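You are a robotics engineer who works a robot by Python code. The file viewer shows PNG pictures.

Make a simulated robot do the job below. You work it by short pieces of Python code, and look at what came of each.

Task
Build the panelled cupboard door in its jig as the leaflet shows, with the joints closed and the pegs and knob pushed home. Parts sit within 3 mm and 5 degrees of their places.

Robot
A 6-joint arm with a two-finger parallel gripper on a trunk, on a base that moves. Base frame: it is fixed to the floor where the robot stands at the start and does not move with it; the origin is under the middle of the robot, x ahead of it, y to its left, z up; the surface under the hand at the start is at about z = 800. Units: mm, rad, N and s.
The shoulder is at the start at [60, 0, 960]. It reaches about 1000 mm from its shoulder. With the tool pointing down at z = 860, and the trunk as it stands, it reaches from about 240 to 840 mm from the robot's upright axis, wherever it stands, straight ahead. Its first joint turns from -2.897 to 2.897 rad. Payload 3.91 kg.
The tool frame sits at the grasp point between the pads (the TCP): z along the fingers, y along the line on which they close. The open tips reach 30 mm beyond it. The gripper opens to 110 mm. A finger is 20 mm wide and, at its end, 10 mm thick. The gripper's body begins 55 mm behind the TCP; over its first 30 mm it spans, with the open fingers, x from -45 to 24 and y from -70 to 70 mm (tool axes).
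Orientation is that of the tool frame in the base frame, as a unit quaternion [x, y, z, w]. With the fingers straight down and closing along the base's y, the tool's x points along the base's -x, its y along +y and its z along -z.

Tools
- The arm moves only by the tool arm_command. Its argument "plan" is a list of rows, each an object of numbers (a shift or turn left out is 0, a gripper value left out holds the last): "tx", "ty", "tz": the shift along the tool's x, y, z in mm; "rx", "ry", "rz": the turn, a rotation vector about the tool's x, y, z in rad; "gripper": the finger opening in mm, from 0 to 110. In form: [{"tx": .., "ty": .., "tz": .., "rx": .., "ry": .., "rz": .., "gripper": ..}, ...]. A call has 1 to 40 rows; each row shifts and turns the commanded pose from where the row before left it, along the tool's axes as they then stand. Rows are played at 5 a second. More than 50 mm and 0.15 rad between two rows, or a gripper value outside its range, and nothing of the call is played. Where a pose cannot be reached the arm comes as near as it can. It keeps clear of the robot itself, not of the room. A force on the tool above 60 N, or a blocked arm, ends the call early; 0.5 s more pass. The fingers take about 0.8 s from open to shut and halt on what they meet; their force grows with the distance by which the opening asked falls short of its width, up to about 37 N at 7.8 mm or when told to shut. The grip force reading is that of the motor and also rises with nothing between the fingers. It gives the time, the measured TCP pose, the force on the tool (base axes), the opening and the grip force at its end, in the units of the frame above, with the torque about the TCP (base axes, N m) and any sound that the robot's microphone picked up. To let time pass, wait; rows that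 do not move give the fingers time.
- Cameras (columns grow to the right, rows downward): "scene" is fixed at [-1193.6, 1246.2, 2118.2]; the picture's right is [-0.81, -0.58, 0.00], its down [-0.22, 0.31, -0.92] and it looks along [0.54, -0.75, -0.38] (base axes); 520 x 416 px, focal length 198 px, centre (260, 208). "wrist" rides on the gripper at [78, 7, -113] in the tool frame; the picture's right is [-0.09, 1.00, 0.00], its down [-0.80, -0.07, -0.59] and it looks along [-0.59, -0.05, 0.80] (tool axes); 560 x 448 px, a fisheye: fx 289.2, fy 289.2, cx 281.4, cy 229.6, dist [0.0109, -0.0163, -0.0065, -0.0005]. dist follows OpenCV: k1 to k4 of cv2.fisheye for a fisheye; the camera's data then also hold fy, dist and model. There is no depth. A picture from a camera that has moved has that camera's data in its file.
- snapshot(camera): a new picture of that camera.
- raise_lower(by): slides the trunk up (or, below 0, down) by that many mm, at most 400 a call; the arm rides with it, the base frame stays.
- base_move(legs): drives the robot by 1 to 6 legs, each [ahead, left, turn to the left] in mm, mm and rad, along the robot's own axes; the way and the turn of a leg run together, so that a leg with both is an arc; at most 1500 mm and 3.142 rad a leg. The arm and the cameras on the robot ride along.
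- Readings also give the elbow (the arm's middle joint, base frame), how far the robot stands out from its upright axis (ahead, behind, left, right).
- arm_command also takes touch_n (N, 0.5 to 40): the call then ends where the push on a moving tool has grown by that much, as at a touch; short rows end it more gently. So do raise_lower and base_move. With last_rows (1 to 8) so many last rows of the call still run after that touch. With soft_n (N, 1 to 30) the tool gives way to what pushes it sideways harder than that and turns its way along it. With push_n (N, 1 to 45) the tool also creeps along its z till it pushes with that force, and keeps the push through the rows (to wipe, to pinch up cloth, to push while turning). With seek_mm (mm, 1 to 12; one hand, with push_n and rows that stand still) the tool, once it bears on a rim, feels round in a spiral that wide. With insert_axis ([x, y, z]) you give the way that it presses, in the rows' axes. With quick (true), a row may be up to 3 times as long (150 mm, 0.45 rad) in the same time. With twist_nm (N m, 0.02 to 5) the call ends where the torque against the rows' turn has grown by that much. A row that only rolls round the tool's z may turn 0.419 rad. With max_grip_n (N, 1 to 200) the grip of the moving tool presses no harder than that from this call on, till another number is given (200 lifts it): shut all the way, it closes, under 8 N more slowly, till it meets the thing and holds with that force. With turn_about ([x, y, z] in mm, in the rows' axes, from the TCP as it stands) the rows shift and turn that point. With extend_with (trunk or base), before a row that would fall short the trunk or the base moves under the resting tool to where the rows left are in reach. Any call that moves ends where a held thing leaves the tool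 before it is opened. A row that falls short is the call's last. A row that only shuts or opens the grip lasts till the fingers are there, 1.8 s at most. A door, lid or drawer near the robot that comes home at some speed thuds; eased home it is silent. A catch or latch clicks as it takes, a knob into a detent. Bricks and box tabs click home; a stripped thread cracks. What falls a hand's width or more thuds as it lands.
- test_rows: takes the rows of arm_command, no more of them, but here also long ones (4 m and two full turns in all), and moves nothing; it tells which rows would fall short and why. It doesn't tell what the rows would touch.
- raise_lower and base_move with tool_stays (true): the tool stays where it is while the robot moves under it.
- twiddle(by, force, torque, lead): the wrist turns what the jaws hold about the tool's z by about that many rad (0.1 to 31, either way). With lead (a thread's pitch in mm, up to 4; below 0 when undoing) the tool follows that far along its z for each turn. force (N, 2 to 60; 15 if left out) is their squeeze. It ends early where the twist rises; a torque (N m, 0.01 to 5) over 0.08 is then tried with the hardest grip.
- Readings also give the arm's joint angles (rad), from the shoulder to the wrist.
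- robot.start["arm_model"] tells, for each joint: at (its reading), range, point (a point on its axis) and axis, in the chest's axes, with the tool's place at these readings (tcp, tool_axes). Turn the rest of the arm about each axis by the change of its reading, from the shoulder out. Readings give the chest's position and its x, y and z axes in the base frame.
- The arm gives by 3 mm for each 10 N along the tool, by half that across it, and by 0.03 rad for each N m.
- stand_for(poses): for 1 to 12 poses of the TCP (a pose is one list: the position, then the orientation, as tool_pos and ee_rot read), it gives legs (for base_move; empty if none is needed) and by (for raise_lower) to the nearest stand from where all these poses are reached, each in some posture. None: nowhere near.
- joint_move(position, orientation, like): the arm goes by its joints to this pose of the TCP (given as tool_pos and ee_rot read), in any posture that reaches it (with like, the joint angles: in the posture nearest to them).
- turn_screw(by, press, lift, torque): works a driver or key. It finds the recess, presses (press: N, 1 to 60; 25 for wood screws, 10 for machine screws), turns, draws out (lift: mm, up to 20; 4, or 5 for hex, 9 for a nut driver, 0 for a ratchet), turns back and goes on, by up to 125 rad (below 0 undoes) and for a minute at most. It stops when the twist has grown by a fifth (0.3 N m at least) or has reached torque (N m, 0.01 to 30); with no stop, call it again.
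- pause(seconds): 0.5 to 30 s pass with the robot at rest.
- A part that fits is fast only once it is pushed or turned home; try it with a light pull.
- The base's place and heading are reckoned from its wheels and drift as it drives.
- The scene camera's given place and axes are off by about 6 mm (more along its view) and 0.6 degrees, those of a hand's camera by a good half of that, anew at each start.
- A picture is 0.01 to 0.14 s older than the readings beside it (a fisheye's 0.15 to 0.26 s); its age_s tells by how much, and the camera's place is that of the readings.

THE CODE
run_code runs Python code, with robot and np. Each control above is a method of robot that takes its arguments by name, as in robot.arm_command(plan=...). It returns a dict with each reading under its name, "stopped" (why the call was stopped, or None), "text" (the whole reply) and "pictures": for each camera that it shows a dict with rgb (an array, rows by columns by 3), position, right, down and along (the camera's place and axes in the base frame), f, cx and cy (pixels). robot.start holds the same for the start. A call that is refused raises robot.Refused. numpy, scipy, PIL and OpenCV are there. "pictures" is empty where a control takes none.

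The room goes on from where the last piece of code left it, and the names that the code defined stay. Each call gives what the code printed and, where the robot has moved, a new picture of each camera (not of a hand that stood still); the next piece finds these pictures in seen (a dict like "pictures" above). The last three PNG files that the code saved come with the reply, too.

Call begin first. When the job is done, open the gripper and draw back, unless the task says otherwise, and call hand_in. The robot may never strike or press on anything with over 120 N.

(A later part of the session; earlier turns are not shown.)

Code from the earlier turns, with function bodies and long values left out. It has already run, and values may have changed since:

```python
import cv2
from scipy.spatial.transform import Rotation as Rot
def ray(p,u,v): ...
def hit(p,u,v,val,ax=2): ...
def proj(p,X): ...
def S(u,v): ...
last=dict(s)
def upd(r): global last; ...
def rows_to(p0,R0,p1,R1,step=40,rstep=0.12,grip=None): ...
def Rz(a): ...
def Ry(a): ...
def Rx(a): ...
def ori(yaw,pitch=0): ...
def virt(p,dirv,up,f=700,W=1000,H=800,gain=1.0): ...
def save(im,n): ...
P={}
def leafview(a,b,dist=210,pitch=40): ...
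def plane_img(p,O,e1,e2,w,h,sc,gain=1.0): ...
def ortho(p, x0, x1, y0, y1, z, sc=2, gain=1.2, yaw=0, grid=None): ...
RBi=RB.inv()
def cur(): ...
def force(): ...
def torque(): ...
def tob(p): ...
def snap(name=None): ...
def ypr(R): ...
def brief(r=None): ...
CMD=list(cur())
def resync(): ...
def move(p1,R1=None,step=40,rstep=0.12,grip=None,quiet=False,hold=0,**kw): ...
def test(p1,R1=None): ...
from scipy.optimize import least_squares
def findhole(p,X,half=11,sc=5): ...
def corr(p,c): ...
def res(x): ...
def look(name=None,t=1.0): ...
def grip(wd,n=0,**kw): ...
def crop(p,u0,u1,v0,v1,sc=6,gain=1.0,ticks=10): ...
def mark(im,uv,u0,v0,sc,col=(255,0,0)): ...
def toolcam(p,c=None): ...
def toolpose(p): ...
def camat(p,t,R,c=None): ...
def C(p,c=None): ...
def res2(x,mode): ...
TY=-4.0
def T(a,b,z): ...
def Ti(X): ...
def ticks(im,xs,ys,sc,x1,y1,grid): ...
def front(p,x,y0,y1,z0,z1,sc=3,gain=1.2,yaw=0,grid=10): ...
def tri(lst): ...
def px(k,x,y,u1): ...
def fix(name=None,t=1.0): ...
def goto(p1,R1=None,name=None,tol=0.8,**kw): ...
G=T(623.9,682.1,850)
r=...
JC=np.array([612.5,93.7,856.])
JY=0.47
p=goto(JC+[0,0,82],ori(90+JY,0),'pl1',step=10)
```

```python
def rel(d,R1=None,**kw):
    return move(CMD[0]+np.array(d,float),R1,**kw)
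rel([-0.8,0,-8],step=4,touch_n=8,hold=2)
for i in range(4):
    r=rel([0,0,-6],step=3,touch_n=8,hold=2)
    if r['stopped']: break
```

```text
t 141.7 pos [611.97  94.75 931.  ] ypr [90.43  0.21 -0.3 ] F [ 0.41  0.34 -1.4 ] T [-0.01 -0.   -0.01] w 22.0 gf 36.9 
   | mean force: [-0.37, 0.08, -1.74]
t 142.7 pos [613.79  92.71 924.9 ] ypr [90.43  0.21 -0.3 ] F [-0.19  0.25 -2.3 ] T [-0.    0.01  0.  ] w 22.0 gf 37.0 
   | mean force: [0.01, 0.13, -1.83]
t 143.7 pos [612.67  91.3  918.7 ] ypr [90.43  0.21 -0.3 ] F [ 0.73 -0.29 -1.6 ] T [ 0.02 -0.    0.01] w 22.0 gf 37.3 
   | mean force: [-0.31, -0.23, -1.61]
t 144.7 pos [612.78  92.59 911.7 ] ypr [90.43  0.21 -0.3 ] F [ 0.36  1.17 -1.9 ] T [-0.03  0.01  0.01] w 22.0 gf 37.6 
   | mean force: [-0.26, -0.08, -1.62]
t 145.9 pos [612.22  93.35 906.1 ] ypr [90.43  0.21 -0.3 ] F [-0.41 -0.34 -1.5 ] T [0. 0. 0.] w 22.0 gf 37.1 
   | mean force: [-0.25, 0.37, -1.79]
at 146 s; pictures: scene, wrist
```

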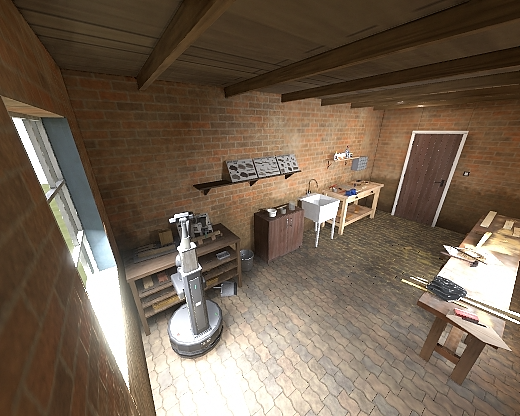

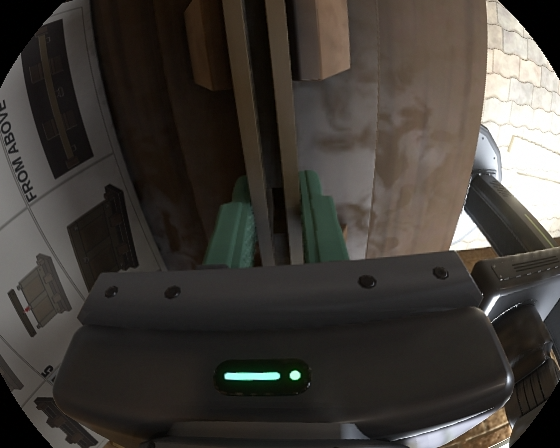

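```python
print(CMD[0])
r=rel([0,0,-10],step=1.5,touch_n=10,hold=2)
upd(robot.pause(seconds=0.6)); brief()
```

```text
[611.7  93.7 906. ]
t 147.9 pos [612.75  93.   899.3 ] ypr [90.43  0.02 -0.16] F [-2.43  0.37  3.9 ] T [-0.1   0.11  0.  ] w 22.0 gf 36.6 
   | mean force: [-1.61, 0.59, 3.72]
t 148.5 pos [612.75  93.   899.3 ] ypr [90.43  0.02 -0.16] F [-2.15  0.46  3.7 ] T [-0.12  0.12 -0.05] w 22.0 gf 37.4 
   | mean force: [-1.54, 0.95, 3.84]
at 149 s; pictures: scene, wrist
```

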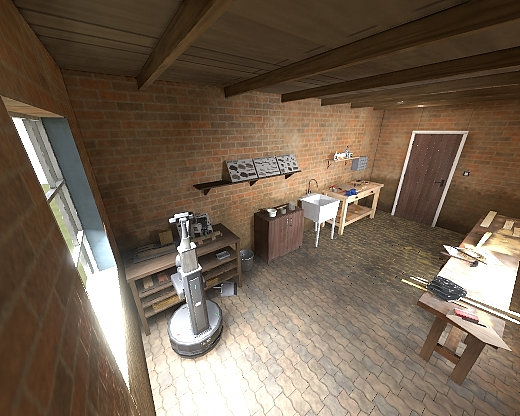

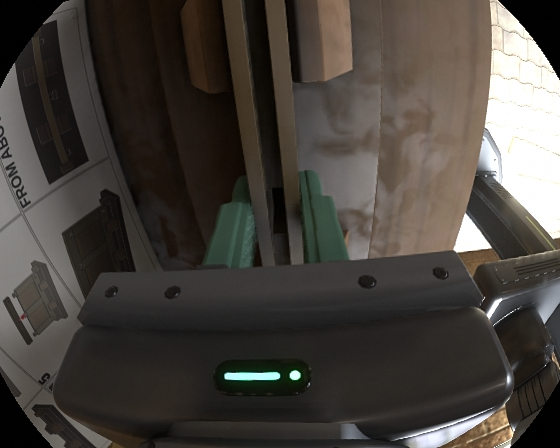

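```python
for i in range(2):
    r=rel([0,0,-3],step=1,hold=3)
```

```text
t 149.8 pos [612.56  92.94 899.3 ] ypr [90.5   0.01 -0.57] F [ 0.83  0.69 12.1 ] T [0.35 0.08 0.04] w 22.0 gf 36.6 
   | mean force: [1.29, 0.29, 10.61]
t 151.1 pos [612.66  92.97 899.3 ] ypr [90.5   0.05 -0.32] F [-0.87  2.03 15.9 ] T [ 0.03  0.19 -0.07] w 22.0 gf 36.7 
   | mean force: [0.17, 2.41, 16.74]
at 151 s; pictures: scene, wrist
```

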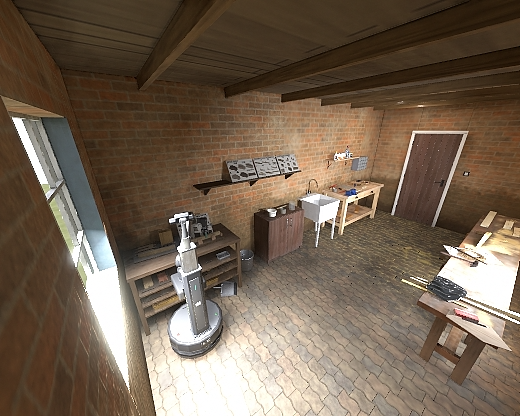

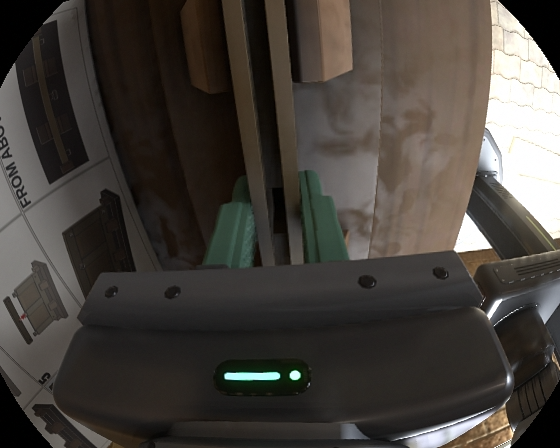

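```python
rel([0,0,8],step=2,hold=2)
grip(45,1)
rel([0,0,90],step=20,quiet=True)
move([640,100,1000],ori(0,-10),quiet=True,grip=110); look('k2')
for k,(pp,o) in {'k3':([665,-75,980],(0,-10)),'k4':([540,-75,960],(0,25)),'k6':([540,255,960],(0,25)),'k1':([665,255,980],(0,-10))}.items():
    move(pp,ori(*o),quiet=True); look(k)
save(np.vstack([ortho(C('k2'),570,660,-130,320,900,3.5,1.5,0,10),np.hstack([ortho(C('k1'),570,660,95,320,900,3.5,1.5,0,10)[:,:787],ortho(C('k3'),570,660,-130,96,900,3.5,1.5,0,10)[:,:788]]),
np.hstack([front(C('k6'),601.5,95,320,820,920,3.5,1.5)[:,:787],front(C('k4'),601.5,-130,96,820,920,3.5,1.5)[:,:788]])]),'a.png')
```

```text
t 152.4 pos [612.24  92.94 899.3 ] ypr [90.75 -0.02 -0.41] F [ 0.6  -0.54 -1.2 ] T [-0.28 -0.03 -0.09] w 22.0 gf 37.3 
   | mean force: [0.57, 0.52, 0.28]
t 153.4 pos [612.99  91.29 899.  ] ypr [90.59  0.18 -0.14] F [0.13 0.57 0.1 ] T [0.01 0.01 0.01] w 44.8 gf 0.0 
   | mean force: [0.14, -0.06, 0.5]
t 160.6 pos [665.34 -64.98 982.4 ] ypr [ 0.36 -9.78  0.22] F [ 0.26  0.5  -0.6 ] T [ 0.    0.   -0.02] w 109.5 gf 0.0 
   | out of reach, approached as far as the arm can: row 5 (row 5: joint 3 at its end (1 is at the shoulder); short by 11.0 mm and 0.0 rad)
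at 170 s; pictures: scene, wrist, a.png
```

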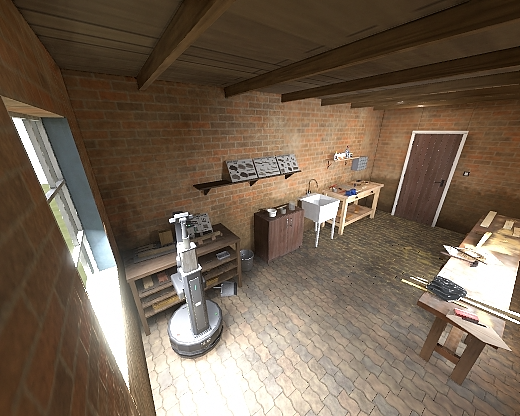

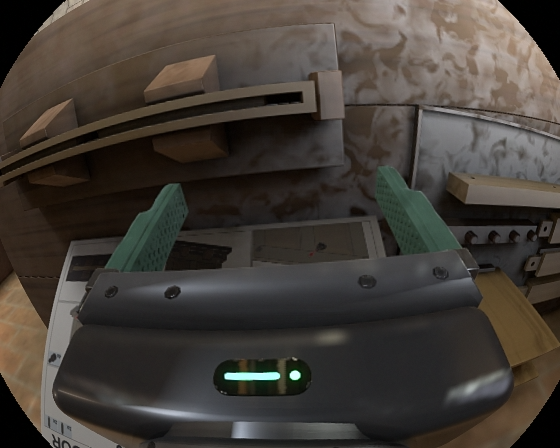

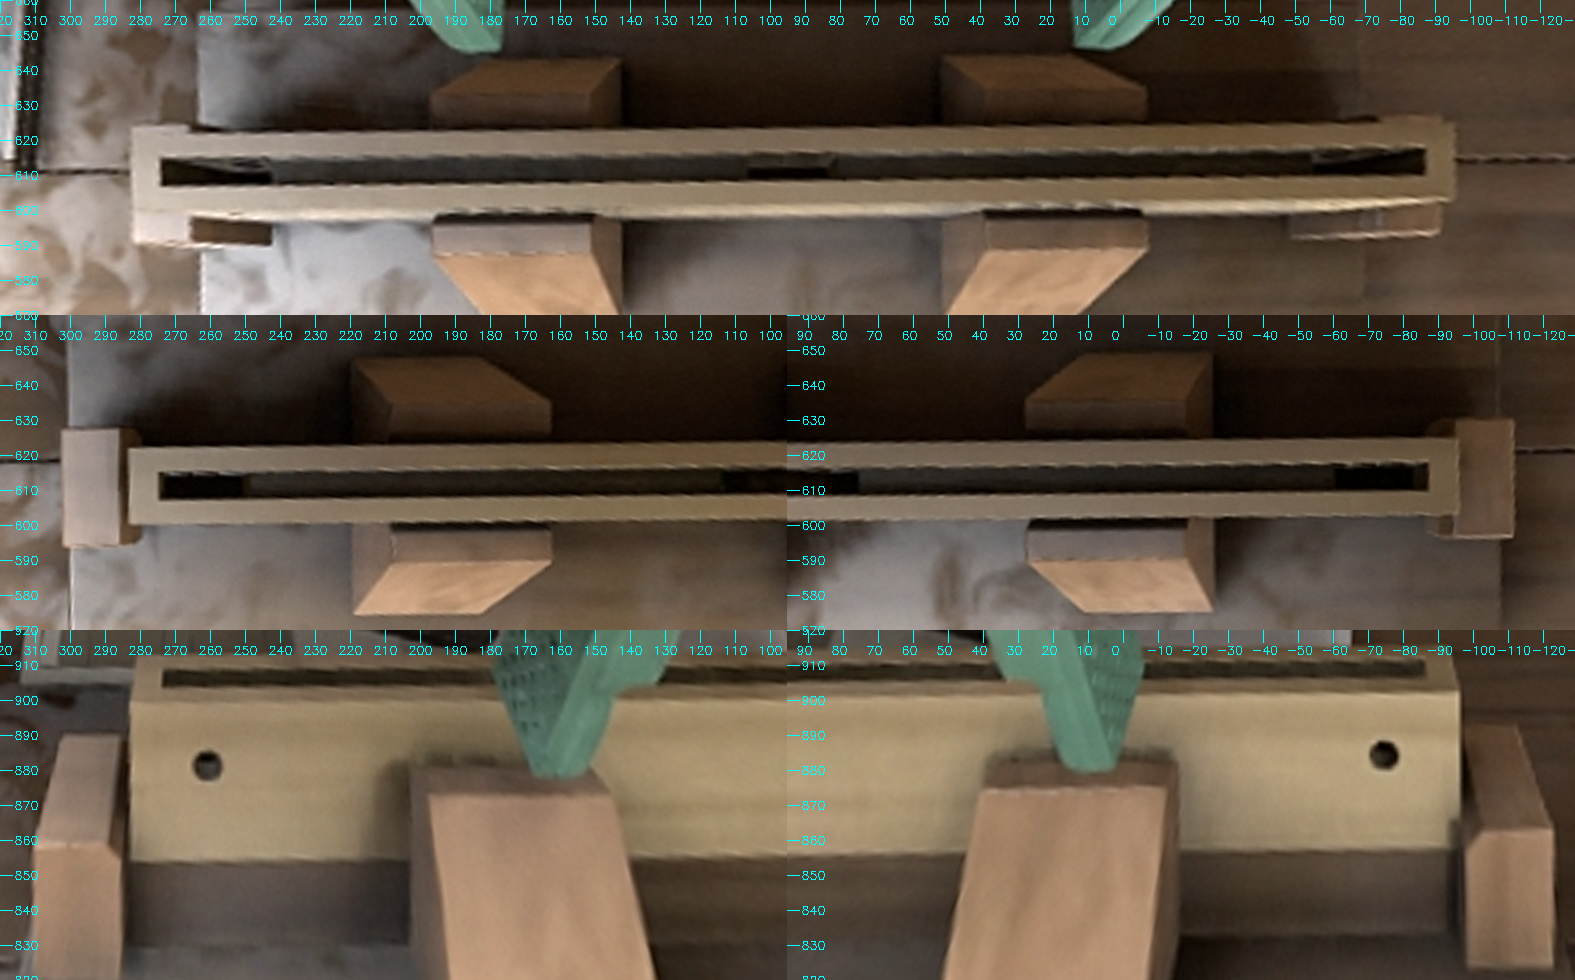

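```python
save(np.vstack([ortho(C('d5'),700,890,670,920,827.3,4,1.5,TY,10)]),'a.png')
def zoom(k,X,up=[0,0,1],f=1100,W=700,H=500,gain=1.8):
    p=C(k) if isinstance(k,str) else k
    return virt(p,np.array(X)-p['position'],up,f,W,H,gain)
save(np.vstack([np.hstack([zoom('d2',T(750,740,820))['rgb'],zoom('d2',T(815,740,820),gain=2.5)['rgb']]),np.hstack([zoom('d9',T(760,870,820),gain=2.5)['rgb'],zoom('d9',T(840,870,820),gain=2.5)['rgb']])]),'b.png')
save(np.vstack([np.hstack([zoom('d4',T(790,720,820),gain=2)['rgb'],zoom('d4',T(790,870,820),gain=2)['rgb']]),np.hstack([zoom('s5',T(780,720,820),gain=2.5)['rgb'],zoom('leafM0',T(790,720,820),gain=2.5)['rgb']*0 if False else zoom('d1',T(800,720,820),gain=2)['rgb']])]),'c.png')
```

```text
at 170 s; pictures: a.png, b.png, c.png
```

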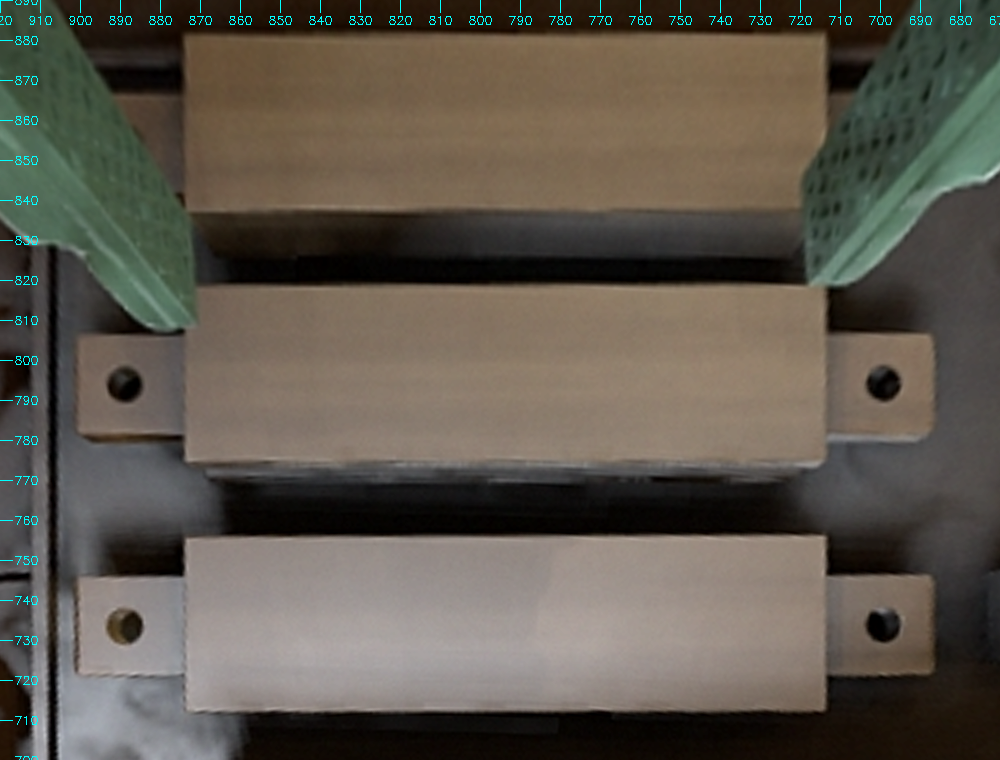

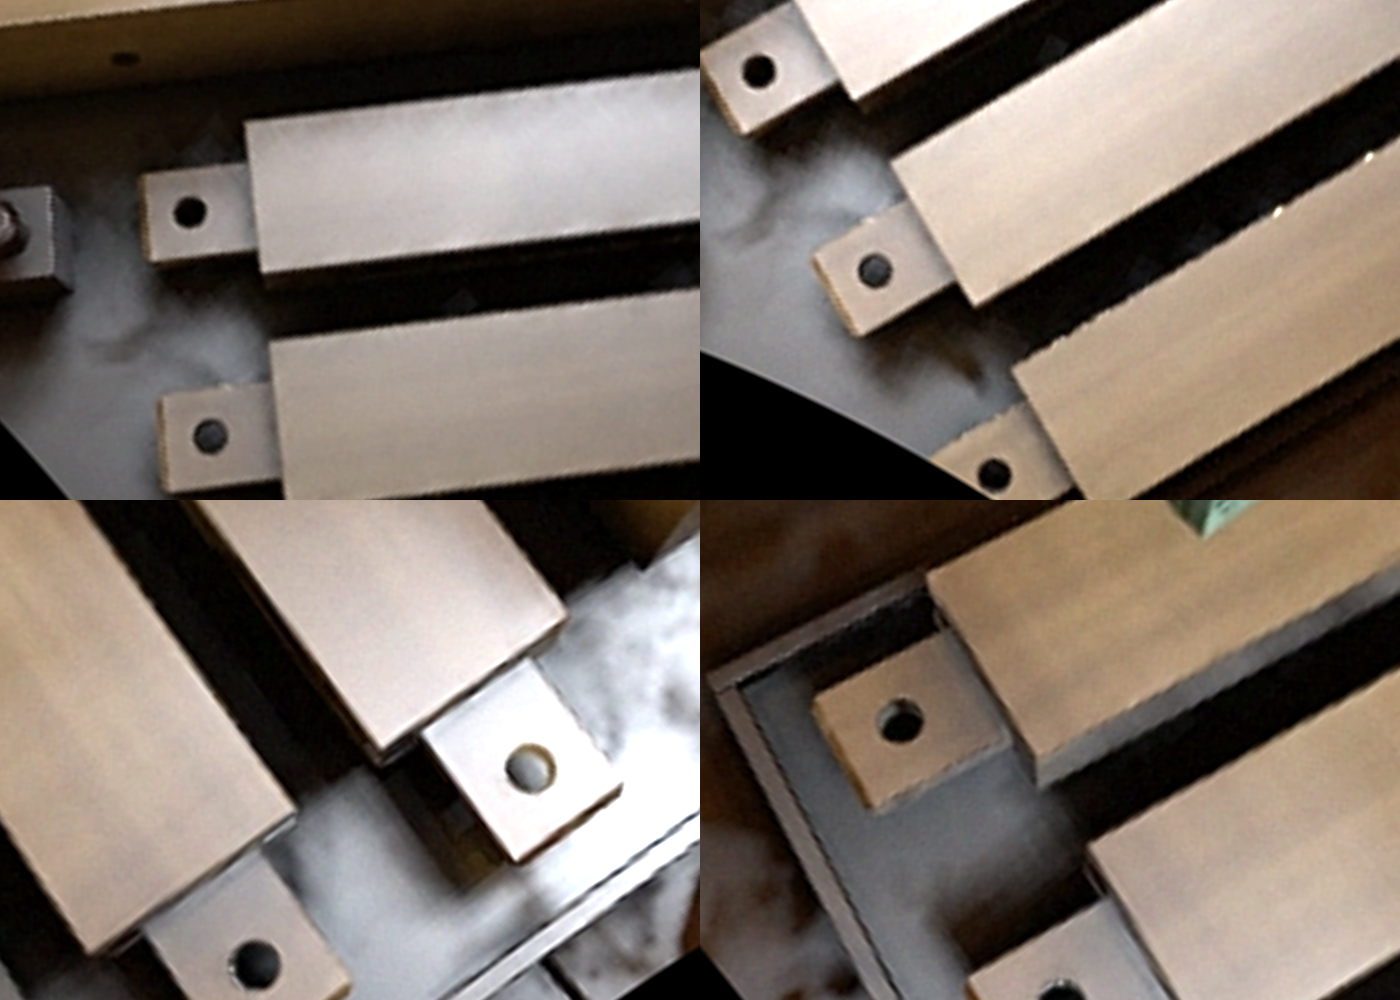

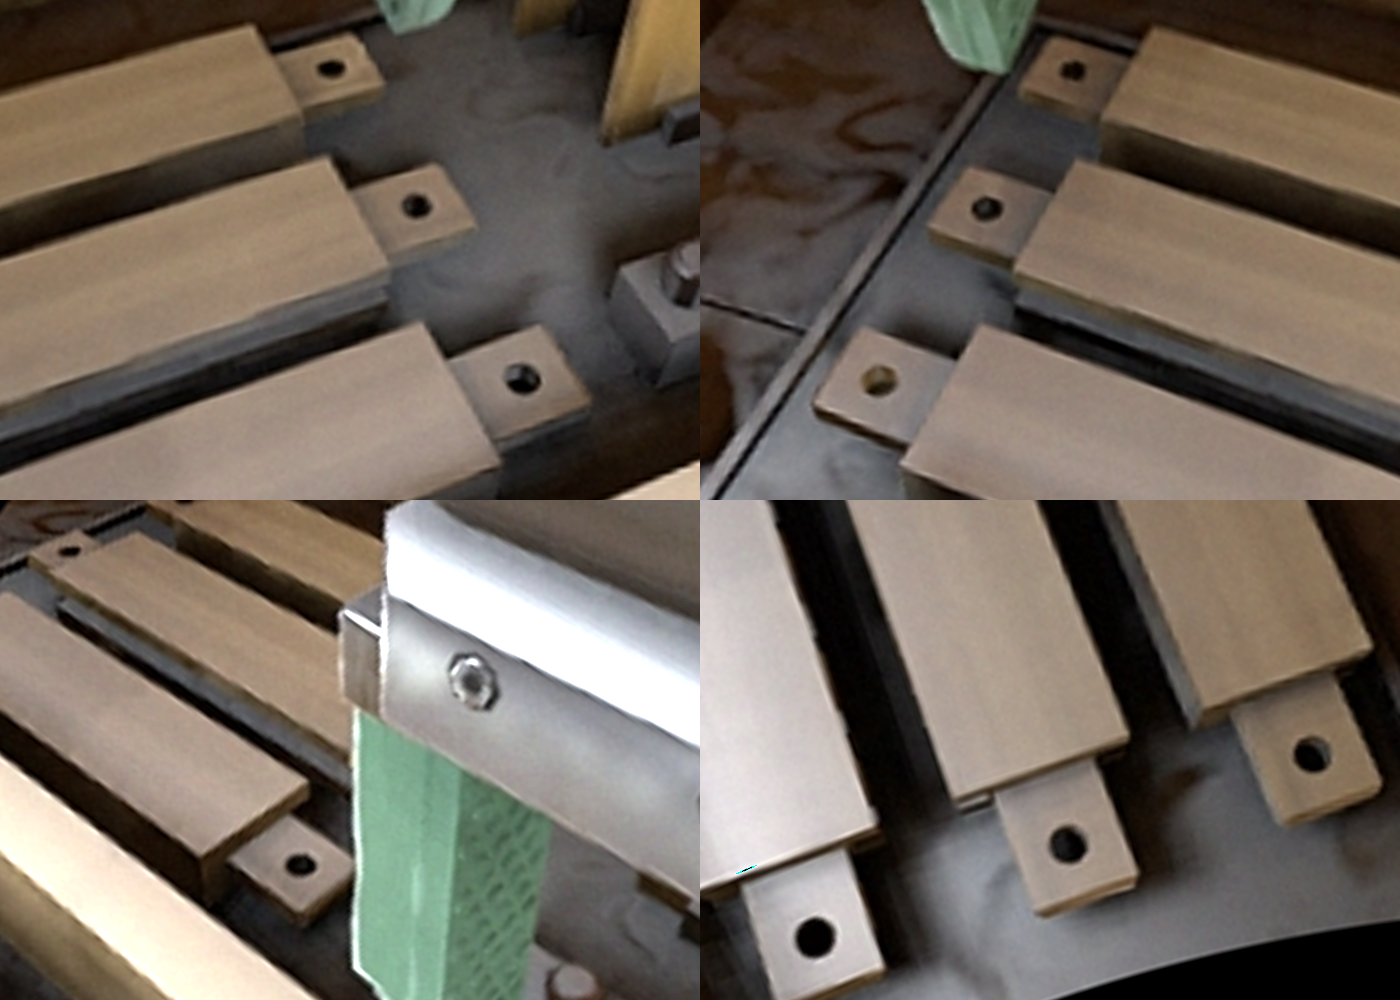

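```python
move([620,400,1060],ori(0,0),quiet=True)
move([690,500,1060],ori(-4,30),quiet=True); look('p1')
move([700,640,1000],ori(-20,35),quiet=True); look('p2')
move([860,700,1010],ori(-80,30),quiet=True); look('p3')
save(np.vstack([np.hstack([P[k]['rgb'][:280] for k in ks]) for ks in (['p1','p2'],['p3','d8'])]),'a.png')
save(np.hstack([zoom('p1',T(820,550,890),f=800,W=700,H=800)['rgb'],zoom('p3',T(820,590,890),f=600,W=700,H=800)['rgb']]),'b.png')
```

```text
at 181 s; pictures: scene, wrist, a.png, b.png
```

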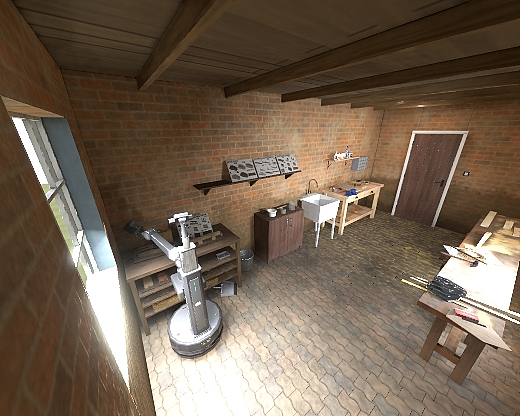

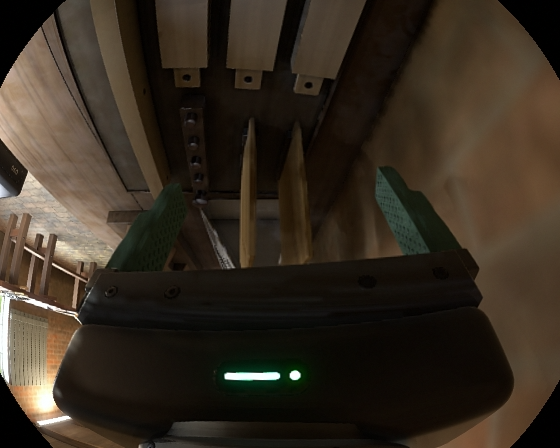

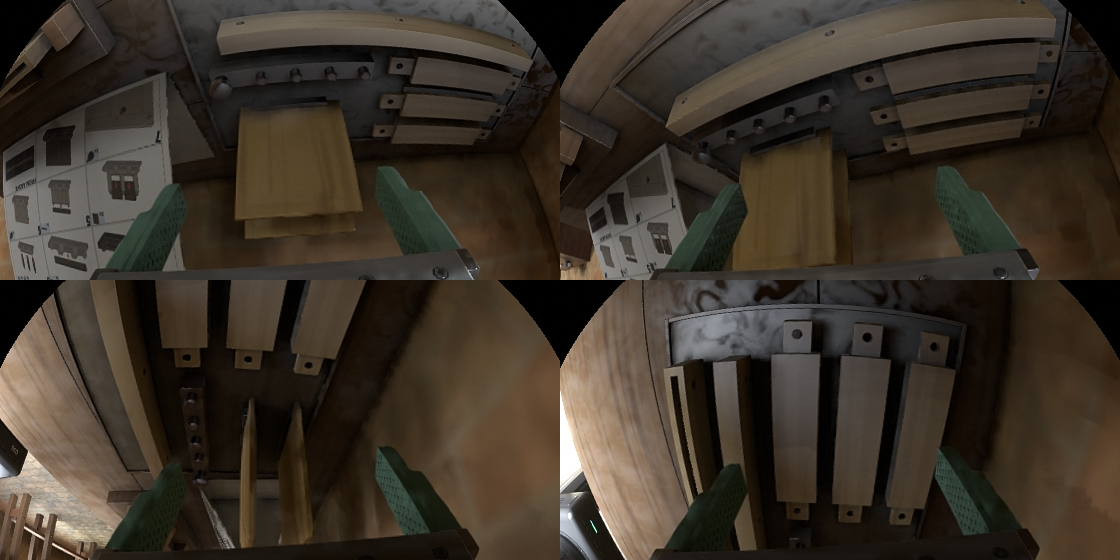

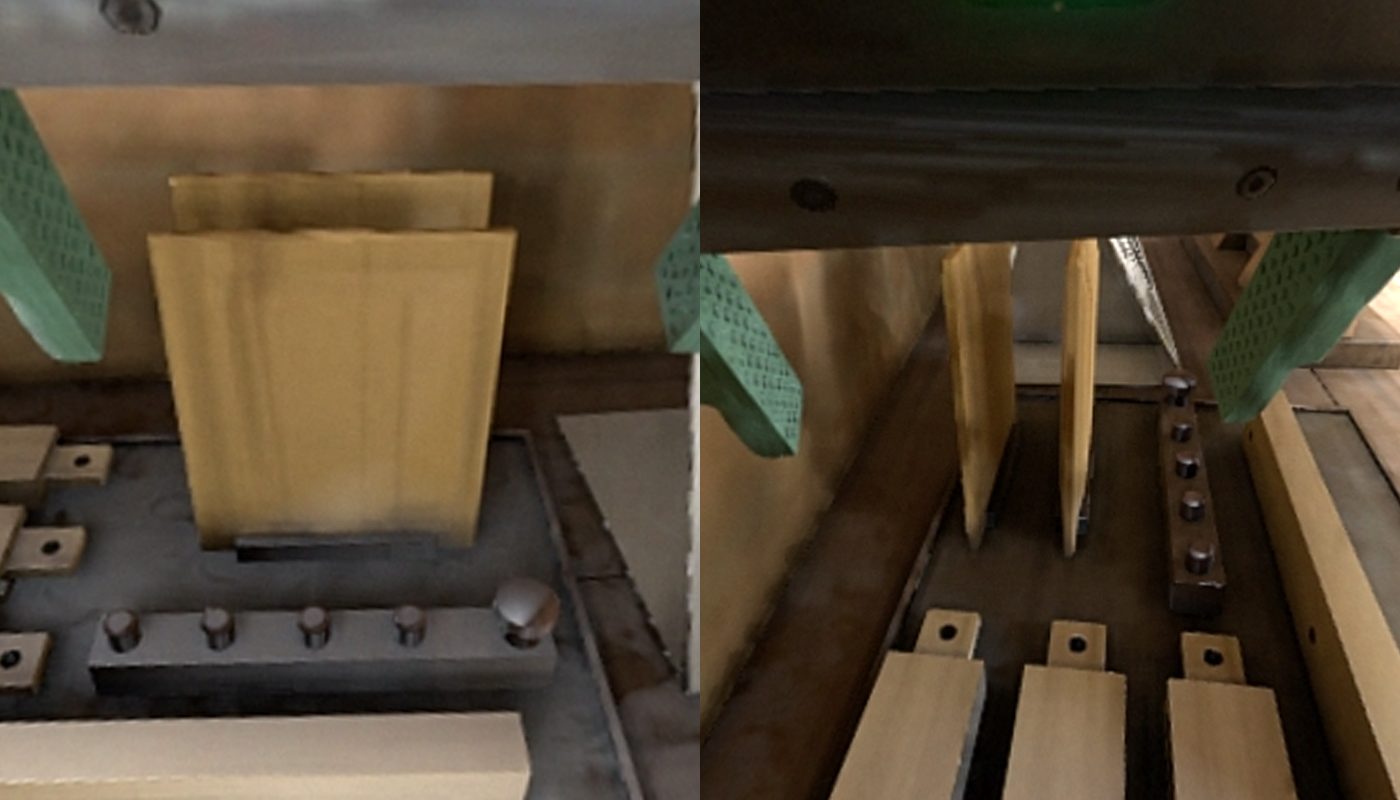

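```python
def trir(lst):
    A=np.zeros((3,3)); b=np.zeros(3); L=[]
    for vp,u,v in lst:
        o=vp['position']; d=ray(vp,u,v); M=np.eye(3)-np.outer(d,d); A+=M; b+=M@o; L.append((M,o))
    X=np.linalg.solve(A,b); return X,np.array([np.linalg.norm(M@(X-o)) for M,o in L])
v1=zoom('p1',T(820,550,890),f=800,W=700,H=800); v3=zoom('p3',T(820,590,890),f=600,W=700,H=800)
for n,l in {'p1 BL':[(v1,202,550),(v3,368,556)],'p1 TL':[(v1,149,236),(v3,372,256)],'p2 TL':[(v1,169,178),(v3,248,255)],'peg1':[(v1,121,620),(v3,501,551)],'peg4':[(v1,409,616),(v3,482,425)],'trayBR':[(v1,528,431),(v3,313,385)]}.items():
    X,e=trir(l); print(n,Ti(X),e)
# rim from two sides
save(np.hstack([ortho(C(k),860,910,870,940,812,6,3,TY,10) for k in ['d9','d5','d7']]),'a.png')
save(np.hstack([ortho(C(k),860,910,640,780,812,4,3,TY,10) for k in ['d2','d1','p3']]),'b.png')
for k in ['d9','d5','d7','d2','d1','p3']: print(k,Ti(C(k)['position']))
```

```text
p1 BL [805.53 625.51 805.92] [0.1 0.1]
p1 TL [805.62 624.77 982.35] [1.99 1.99]
p2 TL [860.67 626.23 981.74] [1.54 1.54]
peg1 [736.56 647.15 840.14] [1.23 1.23]
peg4 [736.71 527.66 839.47] [0.94 0.94]
trayBR [868.63 450.66 823.12] [4.43 4.43]
d9 [ 783.14  902.57 1022.24]
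d5 [ 721.03  800.65 1021.07]
d7 [ 688.71  886.44 1085.05]
d2 [ 832.6   729.59 1112.25]
d1 [ 778.39  661.32 1077.17]
p3 [ 787.75  879.63 1063.81]
at 181 s; pictures: a.png, b.png
```

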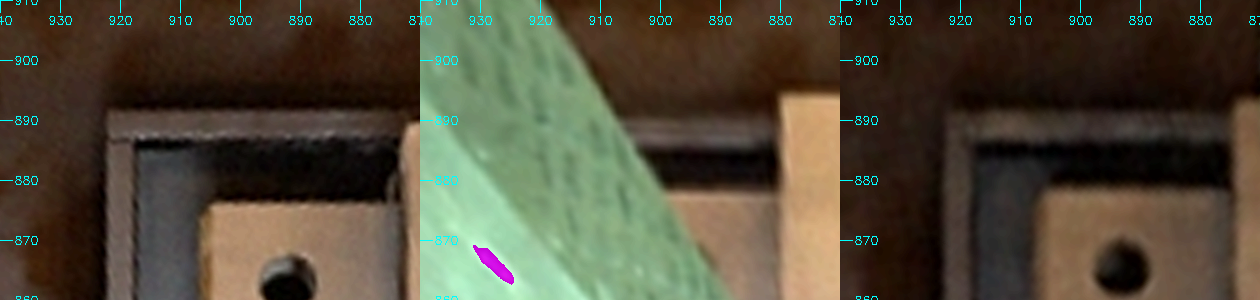

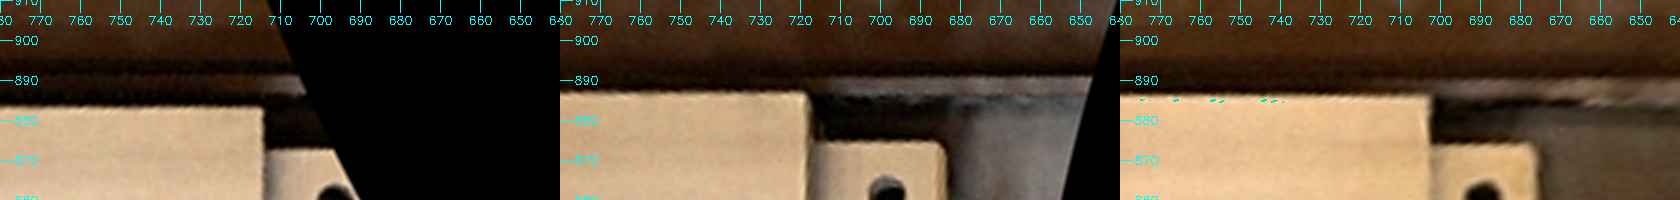

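```python
AM=robot.start['arm_model']; JI=[0,1,3,4,5,6]
def chest():
    return RBi.apply(last['chest position']), RBi*Rot.from_matrix(np.array(last['chest axes']).T)
def fk(q,ch=None):
    cp,cR=ch or chest(); R=cR; t=cp.copy(); pts=[]
    for i in JI:
        a=np.array(AM['axis'][i]); a=a/np.linalg.norm(a); o=np.array(AM['point'][i]); Ri=Rot.from_rotvec(a*(q[i]-AM['at'][i]))
        pts.append(t+R.apply(o)); t=t+R.apply(o-Ri.apply(o)); R=R*Ri
        if i==4: fe=t+R.apply(o+a*246.5)
    return t+R.apply(AM['tcp']), R*Rot.from_matrix(np.array(AM['tool_axes']).T), dict(sh=pts[1],el=pts[2],fa=pts[3],fe=fe,wr=pts[4])
def ik(p,R,q0,ch=None):
    q0=np.array(q0,float); ch=ch or chest()
    def r(x):
        q=q0.copy(); q[JI]=x; t,Rr,_=fk(q,ch); return np.r_[t-p,300*(Rr*R.inv()).as_rotvec()]
    lo=np.array(AM['range'])[JI,0]; hi=np.array(AM['range'])[JI,1]
    f=least_squares(r,np.clip(q0[JI],lo+1e-3,hi-1e-3),bounds=(lo,hi),max_nfev=60); q=q0.copy(); q[JI]=f.x; return q,np.linalg.norm(f.fun)
def path(way,q=None,ch=None,n=5,verbose=True):
    q=np.array(last['joint angles']) if q is None else q; p0,R0,_=fk(q,ch)
    for p1,R1 in way:
        p1=np.array(p1,float); rv=(R0.inv()*R1).as_rotvec(); worst=0; m5=9
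        for s_ in np.linspace(0,1,n+1)[1:]:
            q,e=ik(p0+(p1-p0)*s_,R0*Rot.from_rotvec(rv*s_),q,ch); worst=max(worst,e); m5=min(m5,abs(q[5]))
        L=fk(q,ch)[2]
        if verbose: print(p1.round(),ypr(R1).round(),'q',q[JI],'err %.1f min5 %.2f'%(worst,m5),'el',L['el'].round(),'fe',L['fe'].round(),'wr',L['wr'].round())
        p0,R0=p1,R1
    return q
print(fk(last['joint angles'])[0],cur()[0],RBi.apply(last['elbow']),fk(last['joint angles'])[2])
RP=ori(86,30); RM=ori(-94,30); RJ=ori(JY,60)
path([([800,740,1030],ori(0,0)),(T(796.1,809.7,950),RP),(T(796.1,809.7,838.5),RP),(T(796.1,809.7,1000),RP),([640,620,1080],ori(60,40)),([580,350,1080],ori(20,55)),([590,93.5,1050],RJ),([590,93.5,965],RJ),([590,-74,965],RJ),([590,261,965],RJ)],n=8);
path([(T(858.4,809.7,950),RP),(T(858.4,809.7,844),RP)],n=10);
path([(T(733.8,780,950),RM),(T(733.8,780,838.5),RM),(T(733.8,780,1050),RM),([680,560,1100],ori(-40,30)),([580,350,1080],ori(0,55)),([590,261,965],RJ)],n=8);
```

```text
[ 860.03  702.7  1006.06] [ 860.33  701.18 1004.9 ] [ 500.16  670.26 1165.2 ] {'sh': array([172.08, 482.18, 959.29]), 'el': array([ 501.71,  673.47, 1164.74]), 'fa': array([ 605.2 ,  733.38, 1126.45]), 'fe': array([ 817.42,  856.36, 1150.99]), 'wr': array([ 841.64,  804.94, 1182.79])}
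[ 800.  740. 1030.] [ 0. -0.  0.] q [-0.47  0.92  0.57  0.    1.64  0.49] err 0.0 min5 1.57 el [ 449.  628. 1258.] fe [ 771.  798. 1235.] wr [ 800.  740. 1235.]
[851. 752. 950.] [86. 30.  0.] q [-0.32  1.    0.63  0.5   1.32 -1.25] err 0.0 min5 1.26 el [ 490.  591. 1232.] fe [ 829.  705. 1158.] wr [ 844.  650. 1128.]
[851. 752. 838.] [86. 30.  0.] q [-0.32  1.12  0.72  0.53  1.14 -1.36] err 0.0 min5 1.14 el [ 518.  599. 1192.] fe [ 835.  706. 1047.] wr [ 844.  650. 1016.]
[ 851.  752. 1000.] [86. 30.  0.] q [-0.32  0.97  0.56  0.49  1.41 -1.2 ] err 0.0 min5 1.17 el [ 481.  588. 1243.] fe [ 825.  705. 1208.] wr [ 844.  650. 1178.]
[ 640.  620. 1080.] [60. 40.  0.] q [-0.18  0.26  1.49  0.62  0.99 -1.1 ] err 0.0 min5 0.99 el [ 232.  494. 1388.] fe [ 572.  559. 1274.] wr [ 574.  506. 1237.]
[ 580.  350. 1080.] [20. 55.  0.] q [ 0.55  0.1   1.74  0.99  0.86 -1.39] err 0.0 min5 0.86 el [ 165.  487. 1392.] fe [ 454.  315. 1250.] wr [ 422.  293. 1198.]
[ 590.   94. 1050.] [ 0. 60. -0.] q [ 0.97  0.47  1.42  1.14  0.9  -1.56] err 0.0 min5 0.88 el [ 258.  362. 1366.] fe [ 446.   91. 1208.] wr [ 412.   92. 1153.]
[590.  94. 965.] [ 0. 60. -0.] q [ 0.99  0.6   1.49  1.3   0.85 -1.82] err 0.0 min5 0.85 el [ 284.  316. 1343.] fe [ 445.   75. 1121.] wr [ 412.   92. 1067.]
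[590. -74. 965.] [ 0. 60. -0.] q [ 1.13  0.86  1.    1.13  1.05 -1.63] err 0.0 min5 0.88 el [ 301.  218. 1277.] fe [ 446.  -80. 1123.] wr [ 412.  -75. 1068.]
[590. 261. 965.] [ 0. 60. -0.] q [ 0.75  0.38  1.85  1.55  0.63 -1.98] err 0.0 min5 0.63 el [ 255.  407. 1378.] fe [ 443.  233. 1118.] wr [ 412.  260. 1067.]
[913. 748. 950.] [86. 30.  0.] q [-0.29  1.2   0.25  0.49  1.5  -1.19] err 0.0 min5 0.86 el [ 538.  594. 1163.] fe [ 887.  700. 1158.] wr [ 906.  646. 1128.]
[913. 748. 844.] [86. 30.  0.] q [-0.28  1.28  0.37  0.5   1.32 -1.29] err 0.0 min5 1.32 el [ 552.  598. 1132.] fe [ 893.  701. 1053.] wr [ 906.  646. 1022.]
[786. 727. 950.] [-94.  30.  -0.] q [-0.58  1.08  0.64 -0.41  1.75  2.23] err 0.0 min5 1.75 el [ 468.  682. 1205.] fe [ 758.  877. 1102.] wr [ 794.  829. 1128.]
[786. 727. 838.] [-94.  30.  -0.] q [-0.58  1.19  0.74 -0.4   1.55  2.31] err 0.0 min5 1.55 el [ 488.  695. 1165.] fe [754. 875. 991.] wr [ 794.  829. 1016.]
[ 786.  727. 1050.] [-94.  30.  -0.] q [-0.58  1.05  0.42 -0.44  1.97  2.12] err 0.0 min5 1.60 el [ 462.  677. 1216.] fe [ 764.  880. 1200.] wr [ 794.  829. 1228.]
[ 680.  560. 1100.] [-40.  30.  -0.] q [-0.44  0.36  1.45 -0.52  1.15  1.32] err 0.0 min5 1.15 el [ 265.  527. 1380.] fe [ 572.  674. 1246.] wr [ 602.  626. 1278.]
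[ 580.  350. 1080.] [ 0. 55.  0.] q [ 0.33  0.    1.86  0.68  0.42 -0.82] err 0.0 min5 0.30 el [ 126.  498. 1390.] fe [ 441.  394. 1236.] wr [ 412.  350. 1198.]
[590. 261. 965.] [ 0. 60. -0.] q [ 0.75  0.38  1.85  1.55  0.63 -1.98] err 0.0 min5 0.43 el [ 255.  407. 1378.] fe [ 443.  233. 1118.] wr [ 412.  260. 1067.]
at 181 s; pictures: none, as the robot has not moved
```

```python
RP=ori(-94,-30); RM=ori(86,-30)
print(RP.apply([0,0,1]),RP.apply([1,0,0]),RM.apply([0,0,1]),RM.apply([1,0,0]))
path([([840,740,1030],ori(-90,0)),(T(796.1,809.7,950),RP),(T(796.1,809.7,838.5),RP),(T(796.1,809.7,1000),RP),([700,640,1080],ori(-60,0)),([620,400,1100],ori(-20,30)),([590,200,1080],ori(0,55)),([590,93.5,1050],RJ),([590,93.5,965],RJ),([590,-74,965],RJ),([590,261,965],RJ)],n=8);
path([(T(858.4,809.7,950),RP),(T(858.4,809.7,844),RP)],n=10);
path([([780,740,1030],ori(0,0)),(T(733.8,780,950),RM),(T(733.8,780,838.5),RM),(T(733.8,780,1020),RM),([680,600,1100],ori(50,0)),([620,400,1100],ori(20,30)),([590,261,1060],RJ),([590,261,965],RJ)],n=8);
```

```text
[ 0.03  0.5  -0.87] [0.06 0.86 0.5 ] [-0.03 -0.5  -0.87] [-0.06 -0.86  0.5 ]
[ 840.  740. 1030.] [-90.  -0.   0.] q [-0.45  1.06  0.32  0.    1.77  2.03] err 0.0 min5 1.77 el [ 486.  638. 1214.] fe [ 813.  799. 1235.] wr [ 840.  740. 1235.]
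[851. 752. 950.] [-94. -30.   0.] q [-0.32  1.    0.63  0.5   1.32  1.89] err 0.0 min5 1.32 el [ 490.  591. 1232.] fe [ 829.  705. 1158.] wr [ 844.  650. 1128.]
[851. 752. 838.] [-94. -30.   0.] q [-0.32  1.12  0.72  0.53  1.14  1.78] err 0.0 min5 1.14 el [ 518.  599. 1192.] fe [ 835.  706. 1047.] wr [ 844.  650. 1016.]
[ 851.  752. 1000.] [-94. -30.   0.] q [-0.32  0.97  0.56  0.49  1.41  1.94] err 0.0 min5 1.17 el [ 481.  588. 1243.] fe [ 825.  705. 1208.] wr [ 844.  650. 1178.]
[ 700.  640. 1080.] [-60.  -0.   0.] q [-0.4   0.57  1.04  0.    1.53  1.46] err 0.0 min5 1.44 el [ 346.  558. 1349.] fe [ 676.  700. 1285.] wr [ 700.  640. 1285.]
[ 620.  400. 1100.] [-20.  30.   0.] q [-0.03  0.13  1.67 -0.25  0.87  0.51] err 0.0 min5 0.87 el [ 178.  483. 1392.] fe [ 519.  498. 1261.] wr [ 524.  435. 1278.]
[ 590.  200. 1080.] [ 0. 55.  0.] q [ 0.76  0.24  1.59  0.95  0.76 -1.28] err 0.0 min5 0.59 el [ 212.  447. 1389.] fe [ 459.  218. 1248.] wr [ 422.  200. 1198.]
[ 590.   94. 1050.] [ 0. 60. -0.] q [ 0.97  0.47  1.42  1.14  0.9  -1.56] err 0.0 min5 0.78 el [ 258.  362. 1366.] fe [ 446.   91. 1208.] wr [ 412.   92. 1153.]
[590.  94. 965.] [ 0. 60. -0.] q [ 0.99  0.6   1.49  1.3   0.85 -1.82] err 0.0 min5 0.85 el [ 284.  316. 1343.] fe [ 445.   75. 1121.] wr [ 412.   92. 1067.]
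[590. -74. 965.] [ 0. 60. -0.] q [ 1.13  0.86  1.    1.13  1.05 -1.63] err 0.0 min5 0.88 el [ 301.  218. 1277.] fe [ 446.  -80. 1123.] wr [ 412.  -75. 1068.]
[590. 261. 965.] [ 0. 60. -0.] q [ 0.75  0.38  1.85  1.55  0.63 -1.98] err 0.0 min5 0.63 el [ 255.  407. 1378.] fe [ 443.  233. 1118.] wr [ 412.  260. 1067.]
[913. 748. 950.] [-94. -30.   0.] q [-0.29  1.2   0.25  0.49  1.5   1.95] err 0.0 min5 1.50 el [ 538.  594. 1163.] fe [ 887.  700. 1158.] wr [ 906.  646. 1128.]
[913. 748. 844.] [-94. -30.   0.] q [-0.28  1.28  0.37  0.5   1.32  1.85] err 0.0 min5 1.32 el [ 552.  598. 1132.] fe [ 893.  701. 1053.] wr [ 906.  646. 1022.]
[ 780.  740. 1030.] [ 0. -0.  0.] q [-0.49  0.87  0.68  0.    1.6   0.5 ] err 0.0 min5 1.54 el [ 432.  624. 1275.] fe [ 750.  798. 1235.] wr [ 780.  740. 1235.]
[786. 727. 950.] [ 86. -30.   0.] q [-0.58  1.08  0.63 -0.41  1.75 -0.91] err 0.0 min5 1.67 el [ 468.  682. 1204.] fe [ 758.  877. 1101.] wr [ 794.  829. 1128.]
[786. 727. 838.] [ 86. -30.   0.] q [-0.58  1.19  0.74 -0.4   1.55 -0.83] err 0.0 min5 1.55 el [ 488.  695. 1165.] fe [754. 875. 991.] wr [ 794.  829. 1016.]
[ 786.  727. 1020.] [ 86. -30.   0.] q [-0.58  1.05  0.5  -0.43  1.9  -0.98] err 0.0 min5 1.59 el [ 462.  677. 1215.] fe [ 762.  879. 1170.] wr [ 794.  829. 1198.]
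[ 680.  600. 1100.] [50. -0.  0.] q [-0.34  0.49  1.1   0.    1.55 -0.52] err 0.0 min5 1.55 el [ 321.  537. 1362.] fe [ 659.  662. 1305.] wr [ 680.  600. 1305.]
[ 620.  400. 1100.] [20. 30. -0.] q [ 0.17  0.15  1.54  0.29  0.99 -0.61] err 0.0 min5 0.99 el [ 189.  480. 1392.] fe [ 537.  426. 1296.] wr [ 524.  365. 1278.]
[ 590.  261. 1060.] [ 0. 60. -0.] q [ 0.68  0.18  1.75  1.17  0.63 -1.47] err 0.0 min5 0.63 el [ 195.  466. 1391.] fe [ 446.  266. 1218.] wr [ 412.  260. 1163.]
[590. 261. 965.] [ 0. 60. -0.] q [ 0.75  0.38  1.85  1.55  0.63 -1.98] err 0.0 min5 0.62 el [ 255.  407. 1378.] fe [ 443.  233. 1118.] wr [ 412.  260. 1067.]
at 181 s; pictures: none, as the robot has not moved
```

```python
KF={'n':0}
def resync():
    CMD[0],CMD[1]=cur(); KF['n']=0.5
def see(name=None,t=1.0,free=True):
    p=look(name,t); t_,R_=toolpose(p); e=t_-CMD[0]; er=(R_*CMD[1].inv()).as_rotvec()
    if free:
        KF['n']+=1; g=max(1/KF['n'],0.25); CMD[0]=CMD[0]+g*e; CMD[1]=Rot.from_rotvec(g*er)*CMD[1]
    p['cmd']=(CMD[0].copy(),CMD[1])
    print('at',t_,'ypr',ypr(R_),'e',e,np.degrees(er),'F',force(),'w',last['width'])
    return p
KF['n']=1
move([840,750,1030],ori(-92,0),quiet=True); see()
G2=T(796.1,809.7,838.5)
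move(G2+[0,0,120],RP,quiet=True,grip=53); see('r2a')
move(G2+[0,0,35],RP,quiet=True,step=20); p=see('r2b')
save(np.hstack([ortho(C(k),740,860,740,940,827.3,4,2,TY,10) for k in ['r2a','r2b']]),'a.png')
print(Ti(CMD[0]))
```

```text
at [ 840.98  749.8  1026.32] ypr [-92.17   0.41   0.25] e [ 0.98 -0.2  -3.68] [-0.42 -0.23 -0.17] F [0.29 0.09 0.2 ] w 109.5
at [850.01 751.75 956.24] ypr [-94.09 -29.98   0.08] e [-0.63 -0.44 -2.26] [-0.03 -0.07 -0.14] F [-0.28  0.54  0.6 ] w 53.2
at [850.62 753.52 871.88] ypr [-94.14 -30.04   0.03] e [-0.02  1.32 -1.62] [ 0.04 -0.03 -0.15] F [-0.92  0.23 -0.3 ] w 53.2
[796.07 810.03 873.1 ]
at 189 s; pictures: scene, wrist, a.png
```

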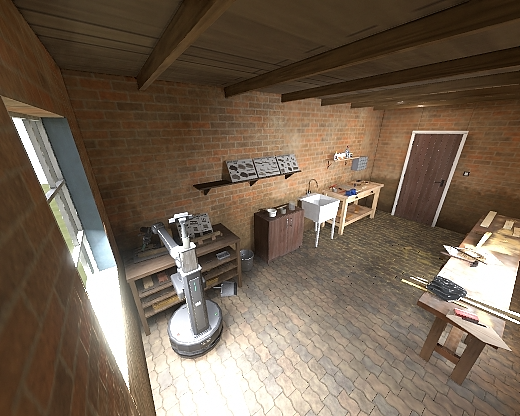

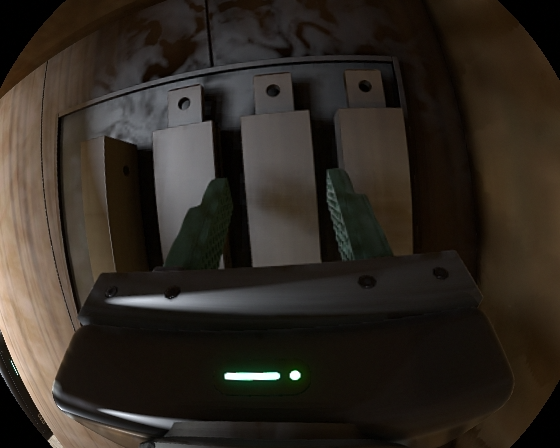

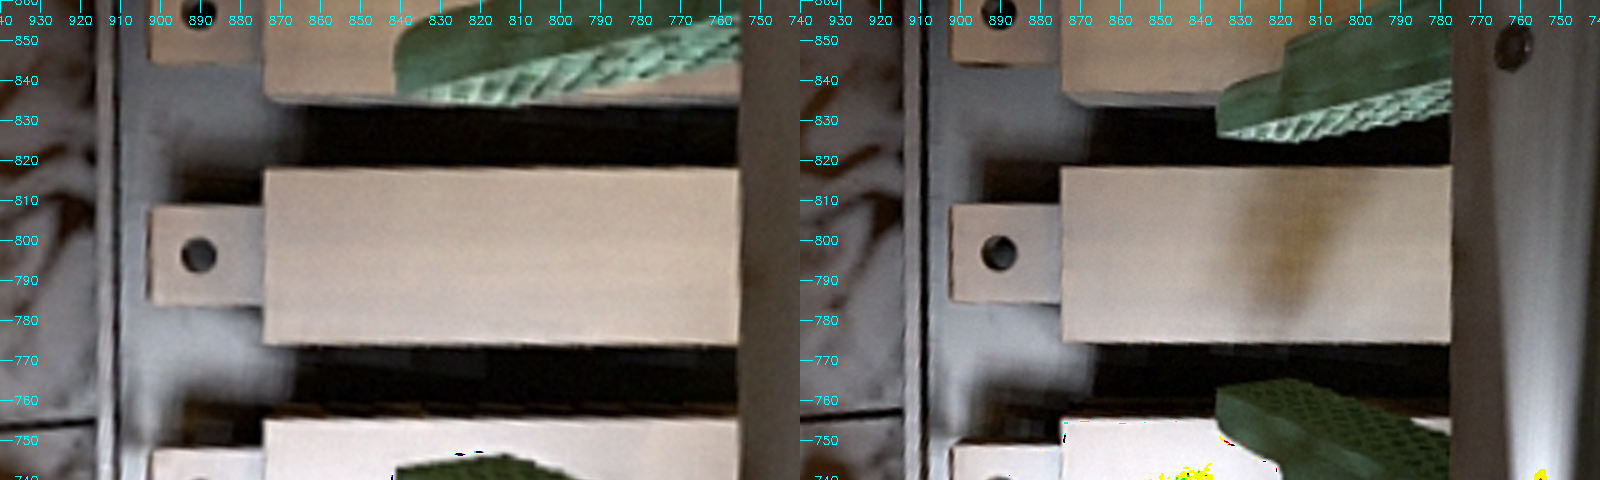

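```python
def plane_img(p,O,e1,e2,w,h,sc,gain=1.0):
    u,vv=np.meshgrid(np.arange(int(w*sc))/sc,np.arange(int(h*sc))/sc)
    X=O+u[...,None]*e1+vv[...,None]*e2
    m=proj(p,X).astype(np.float32)
    im=cv2.remap(p['rgb'].astype(np.float32),m[...,0],m[...,1],cv2.INTER_CUBIC)
    return np.clip(im*float(gain),0,255).astype(np.uint8)
r=move(T(796.2,809.7,840),RP,step=4,touch_n=5)
p=see('r2c')
```

```text
t 191.4 pos [850.76 752.64 837.5 ] ypr [-94.11 -30.01   0.07] F [ 0.44  0.25 -0.3 ] T [ 0.   -0.01  0.03] w 53.2 gf 0.0 
at [849.73 752.31 838.13] ypr [-94.07 -30.03   0.06] e [-1.02  0.12 -1.87] [ 0.03 -0.05 -0.1 ] F [-0.85  0.35 -0.1 ] w 53.2
at 192 s; pictures: scene, wrist
```

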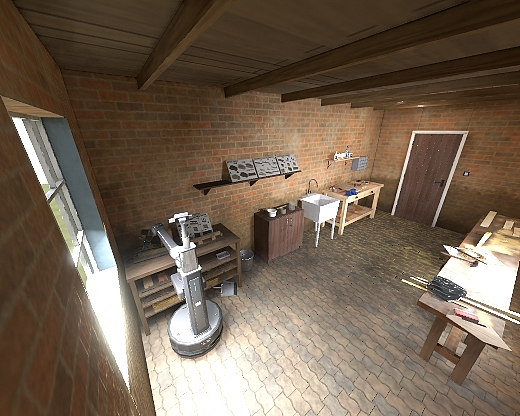

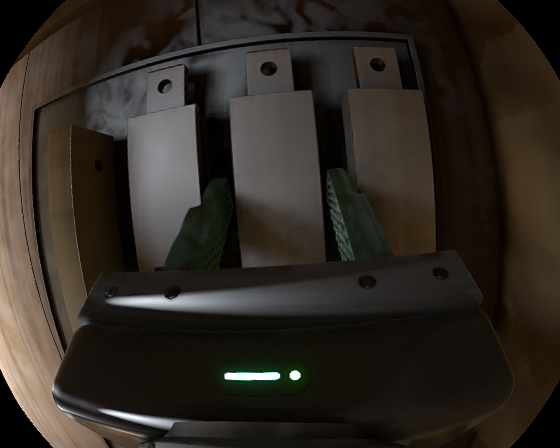

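```python
grip(0,2); p=see('r2d',free=False)
r=rel([0,0,40],step=8); p=see('r2e')
save(np.hstack([ortho(C('r2d'),750,840,770,920,827.3,4,2,TY,10),ortho(C('r2e'),750,840,770,920,827.3+C('r2e')['tcp'][2]-C('r2d')['tcp'][2],4,2,TY,10)]),'a.png')
```

```text
t 193.8 pos [850.73 752.73 837.5 ] ypr [-94.23 -29.95  -0.12] F [ 1.04  0.02 -0.4 ] T [ 0.07  0.   -0.05] w 43.1 gf 36.9 
   | mean force: [0.05, -0.15, 0.12]
at [850.59 752.86 837.8 ] ypr [-94.14 -29.97  -0.13] e [ 0.1   0.64 -1.73] [-0.03  0.13 -0.04] F [ 0.29  0.09 -0.5 ] w 43.1
t 196.3 pos [850.9  750.58 878.3 ] ypr [-94.24 -29.86  -0.2 ] F [-0.57 -0.19 -0.4 ] T [0.01 0.03 0.03] w 43.1 gf 36.6 
at [850.26 751.99 877.92] ypr [-94.23 -29.87  -0.22] e [-0.23 -0.23 -1.62] [-0.12  0.21 -0.1 ] F [-0.16  0.16  0.3 ] w 43.1
at 197 s; pictures: scene, wrist, a.png
```

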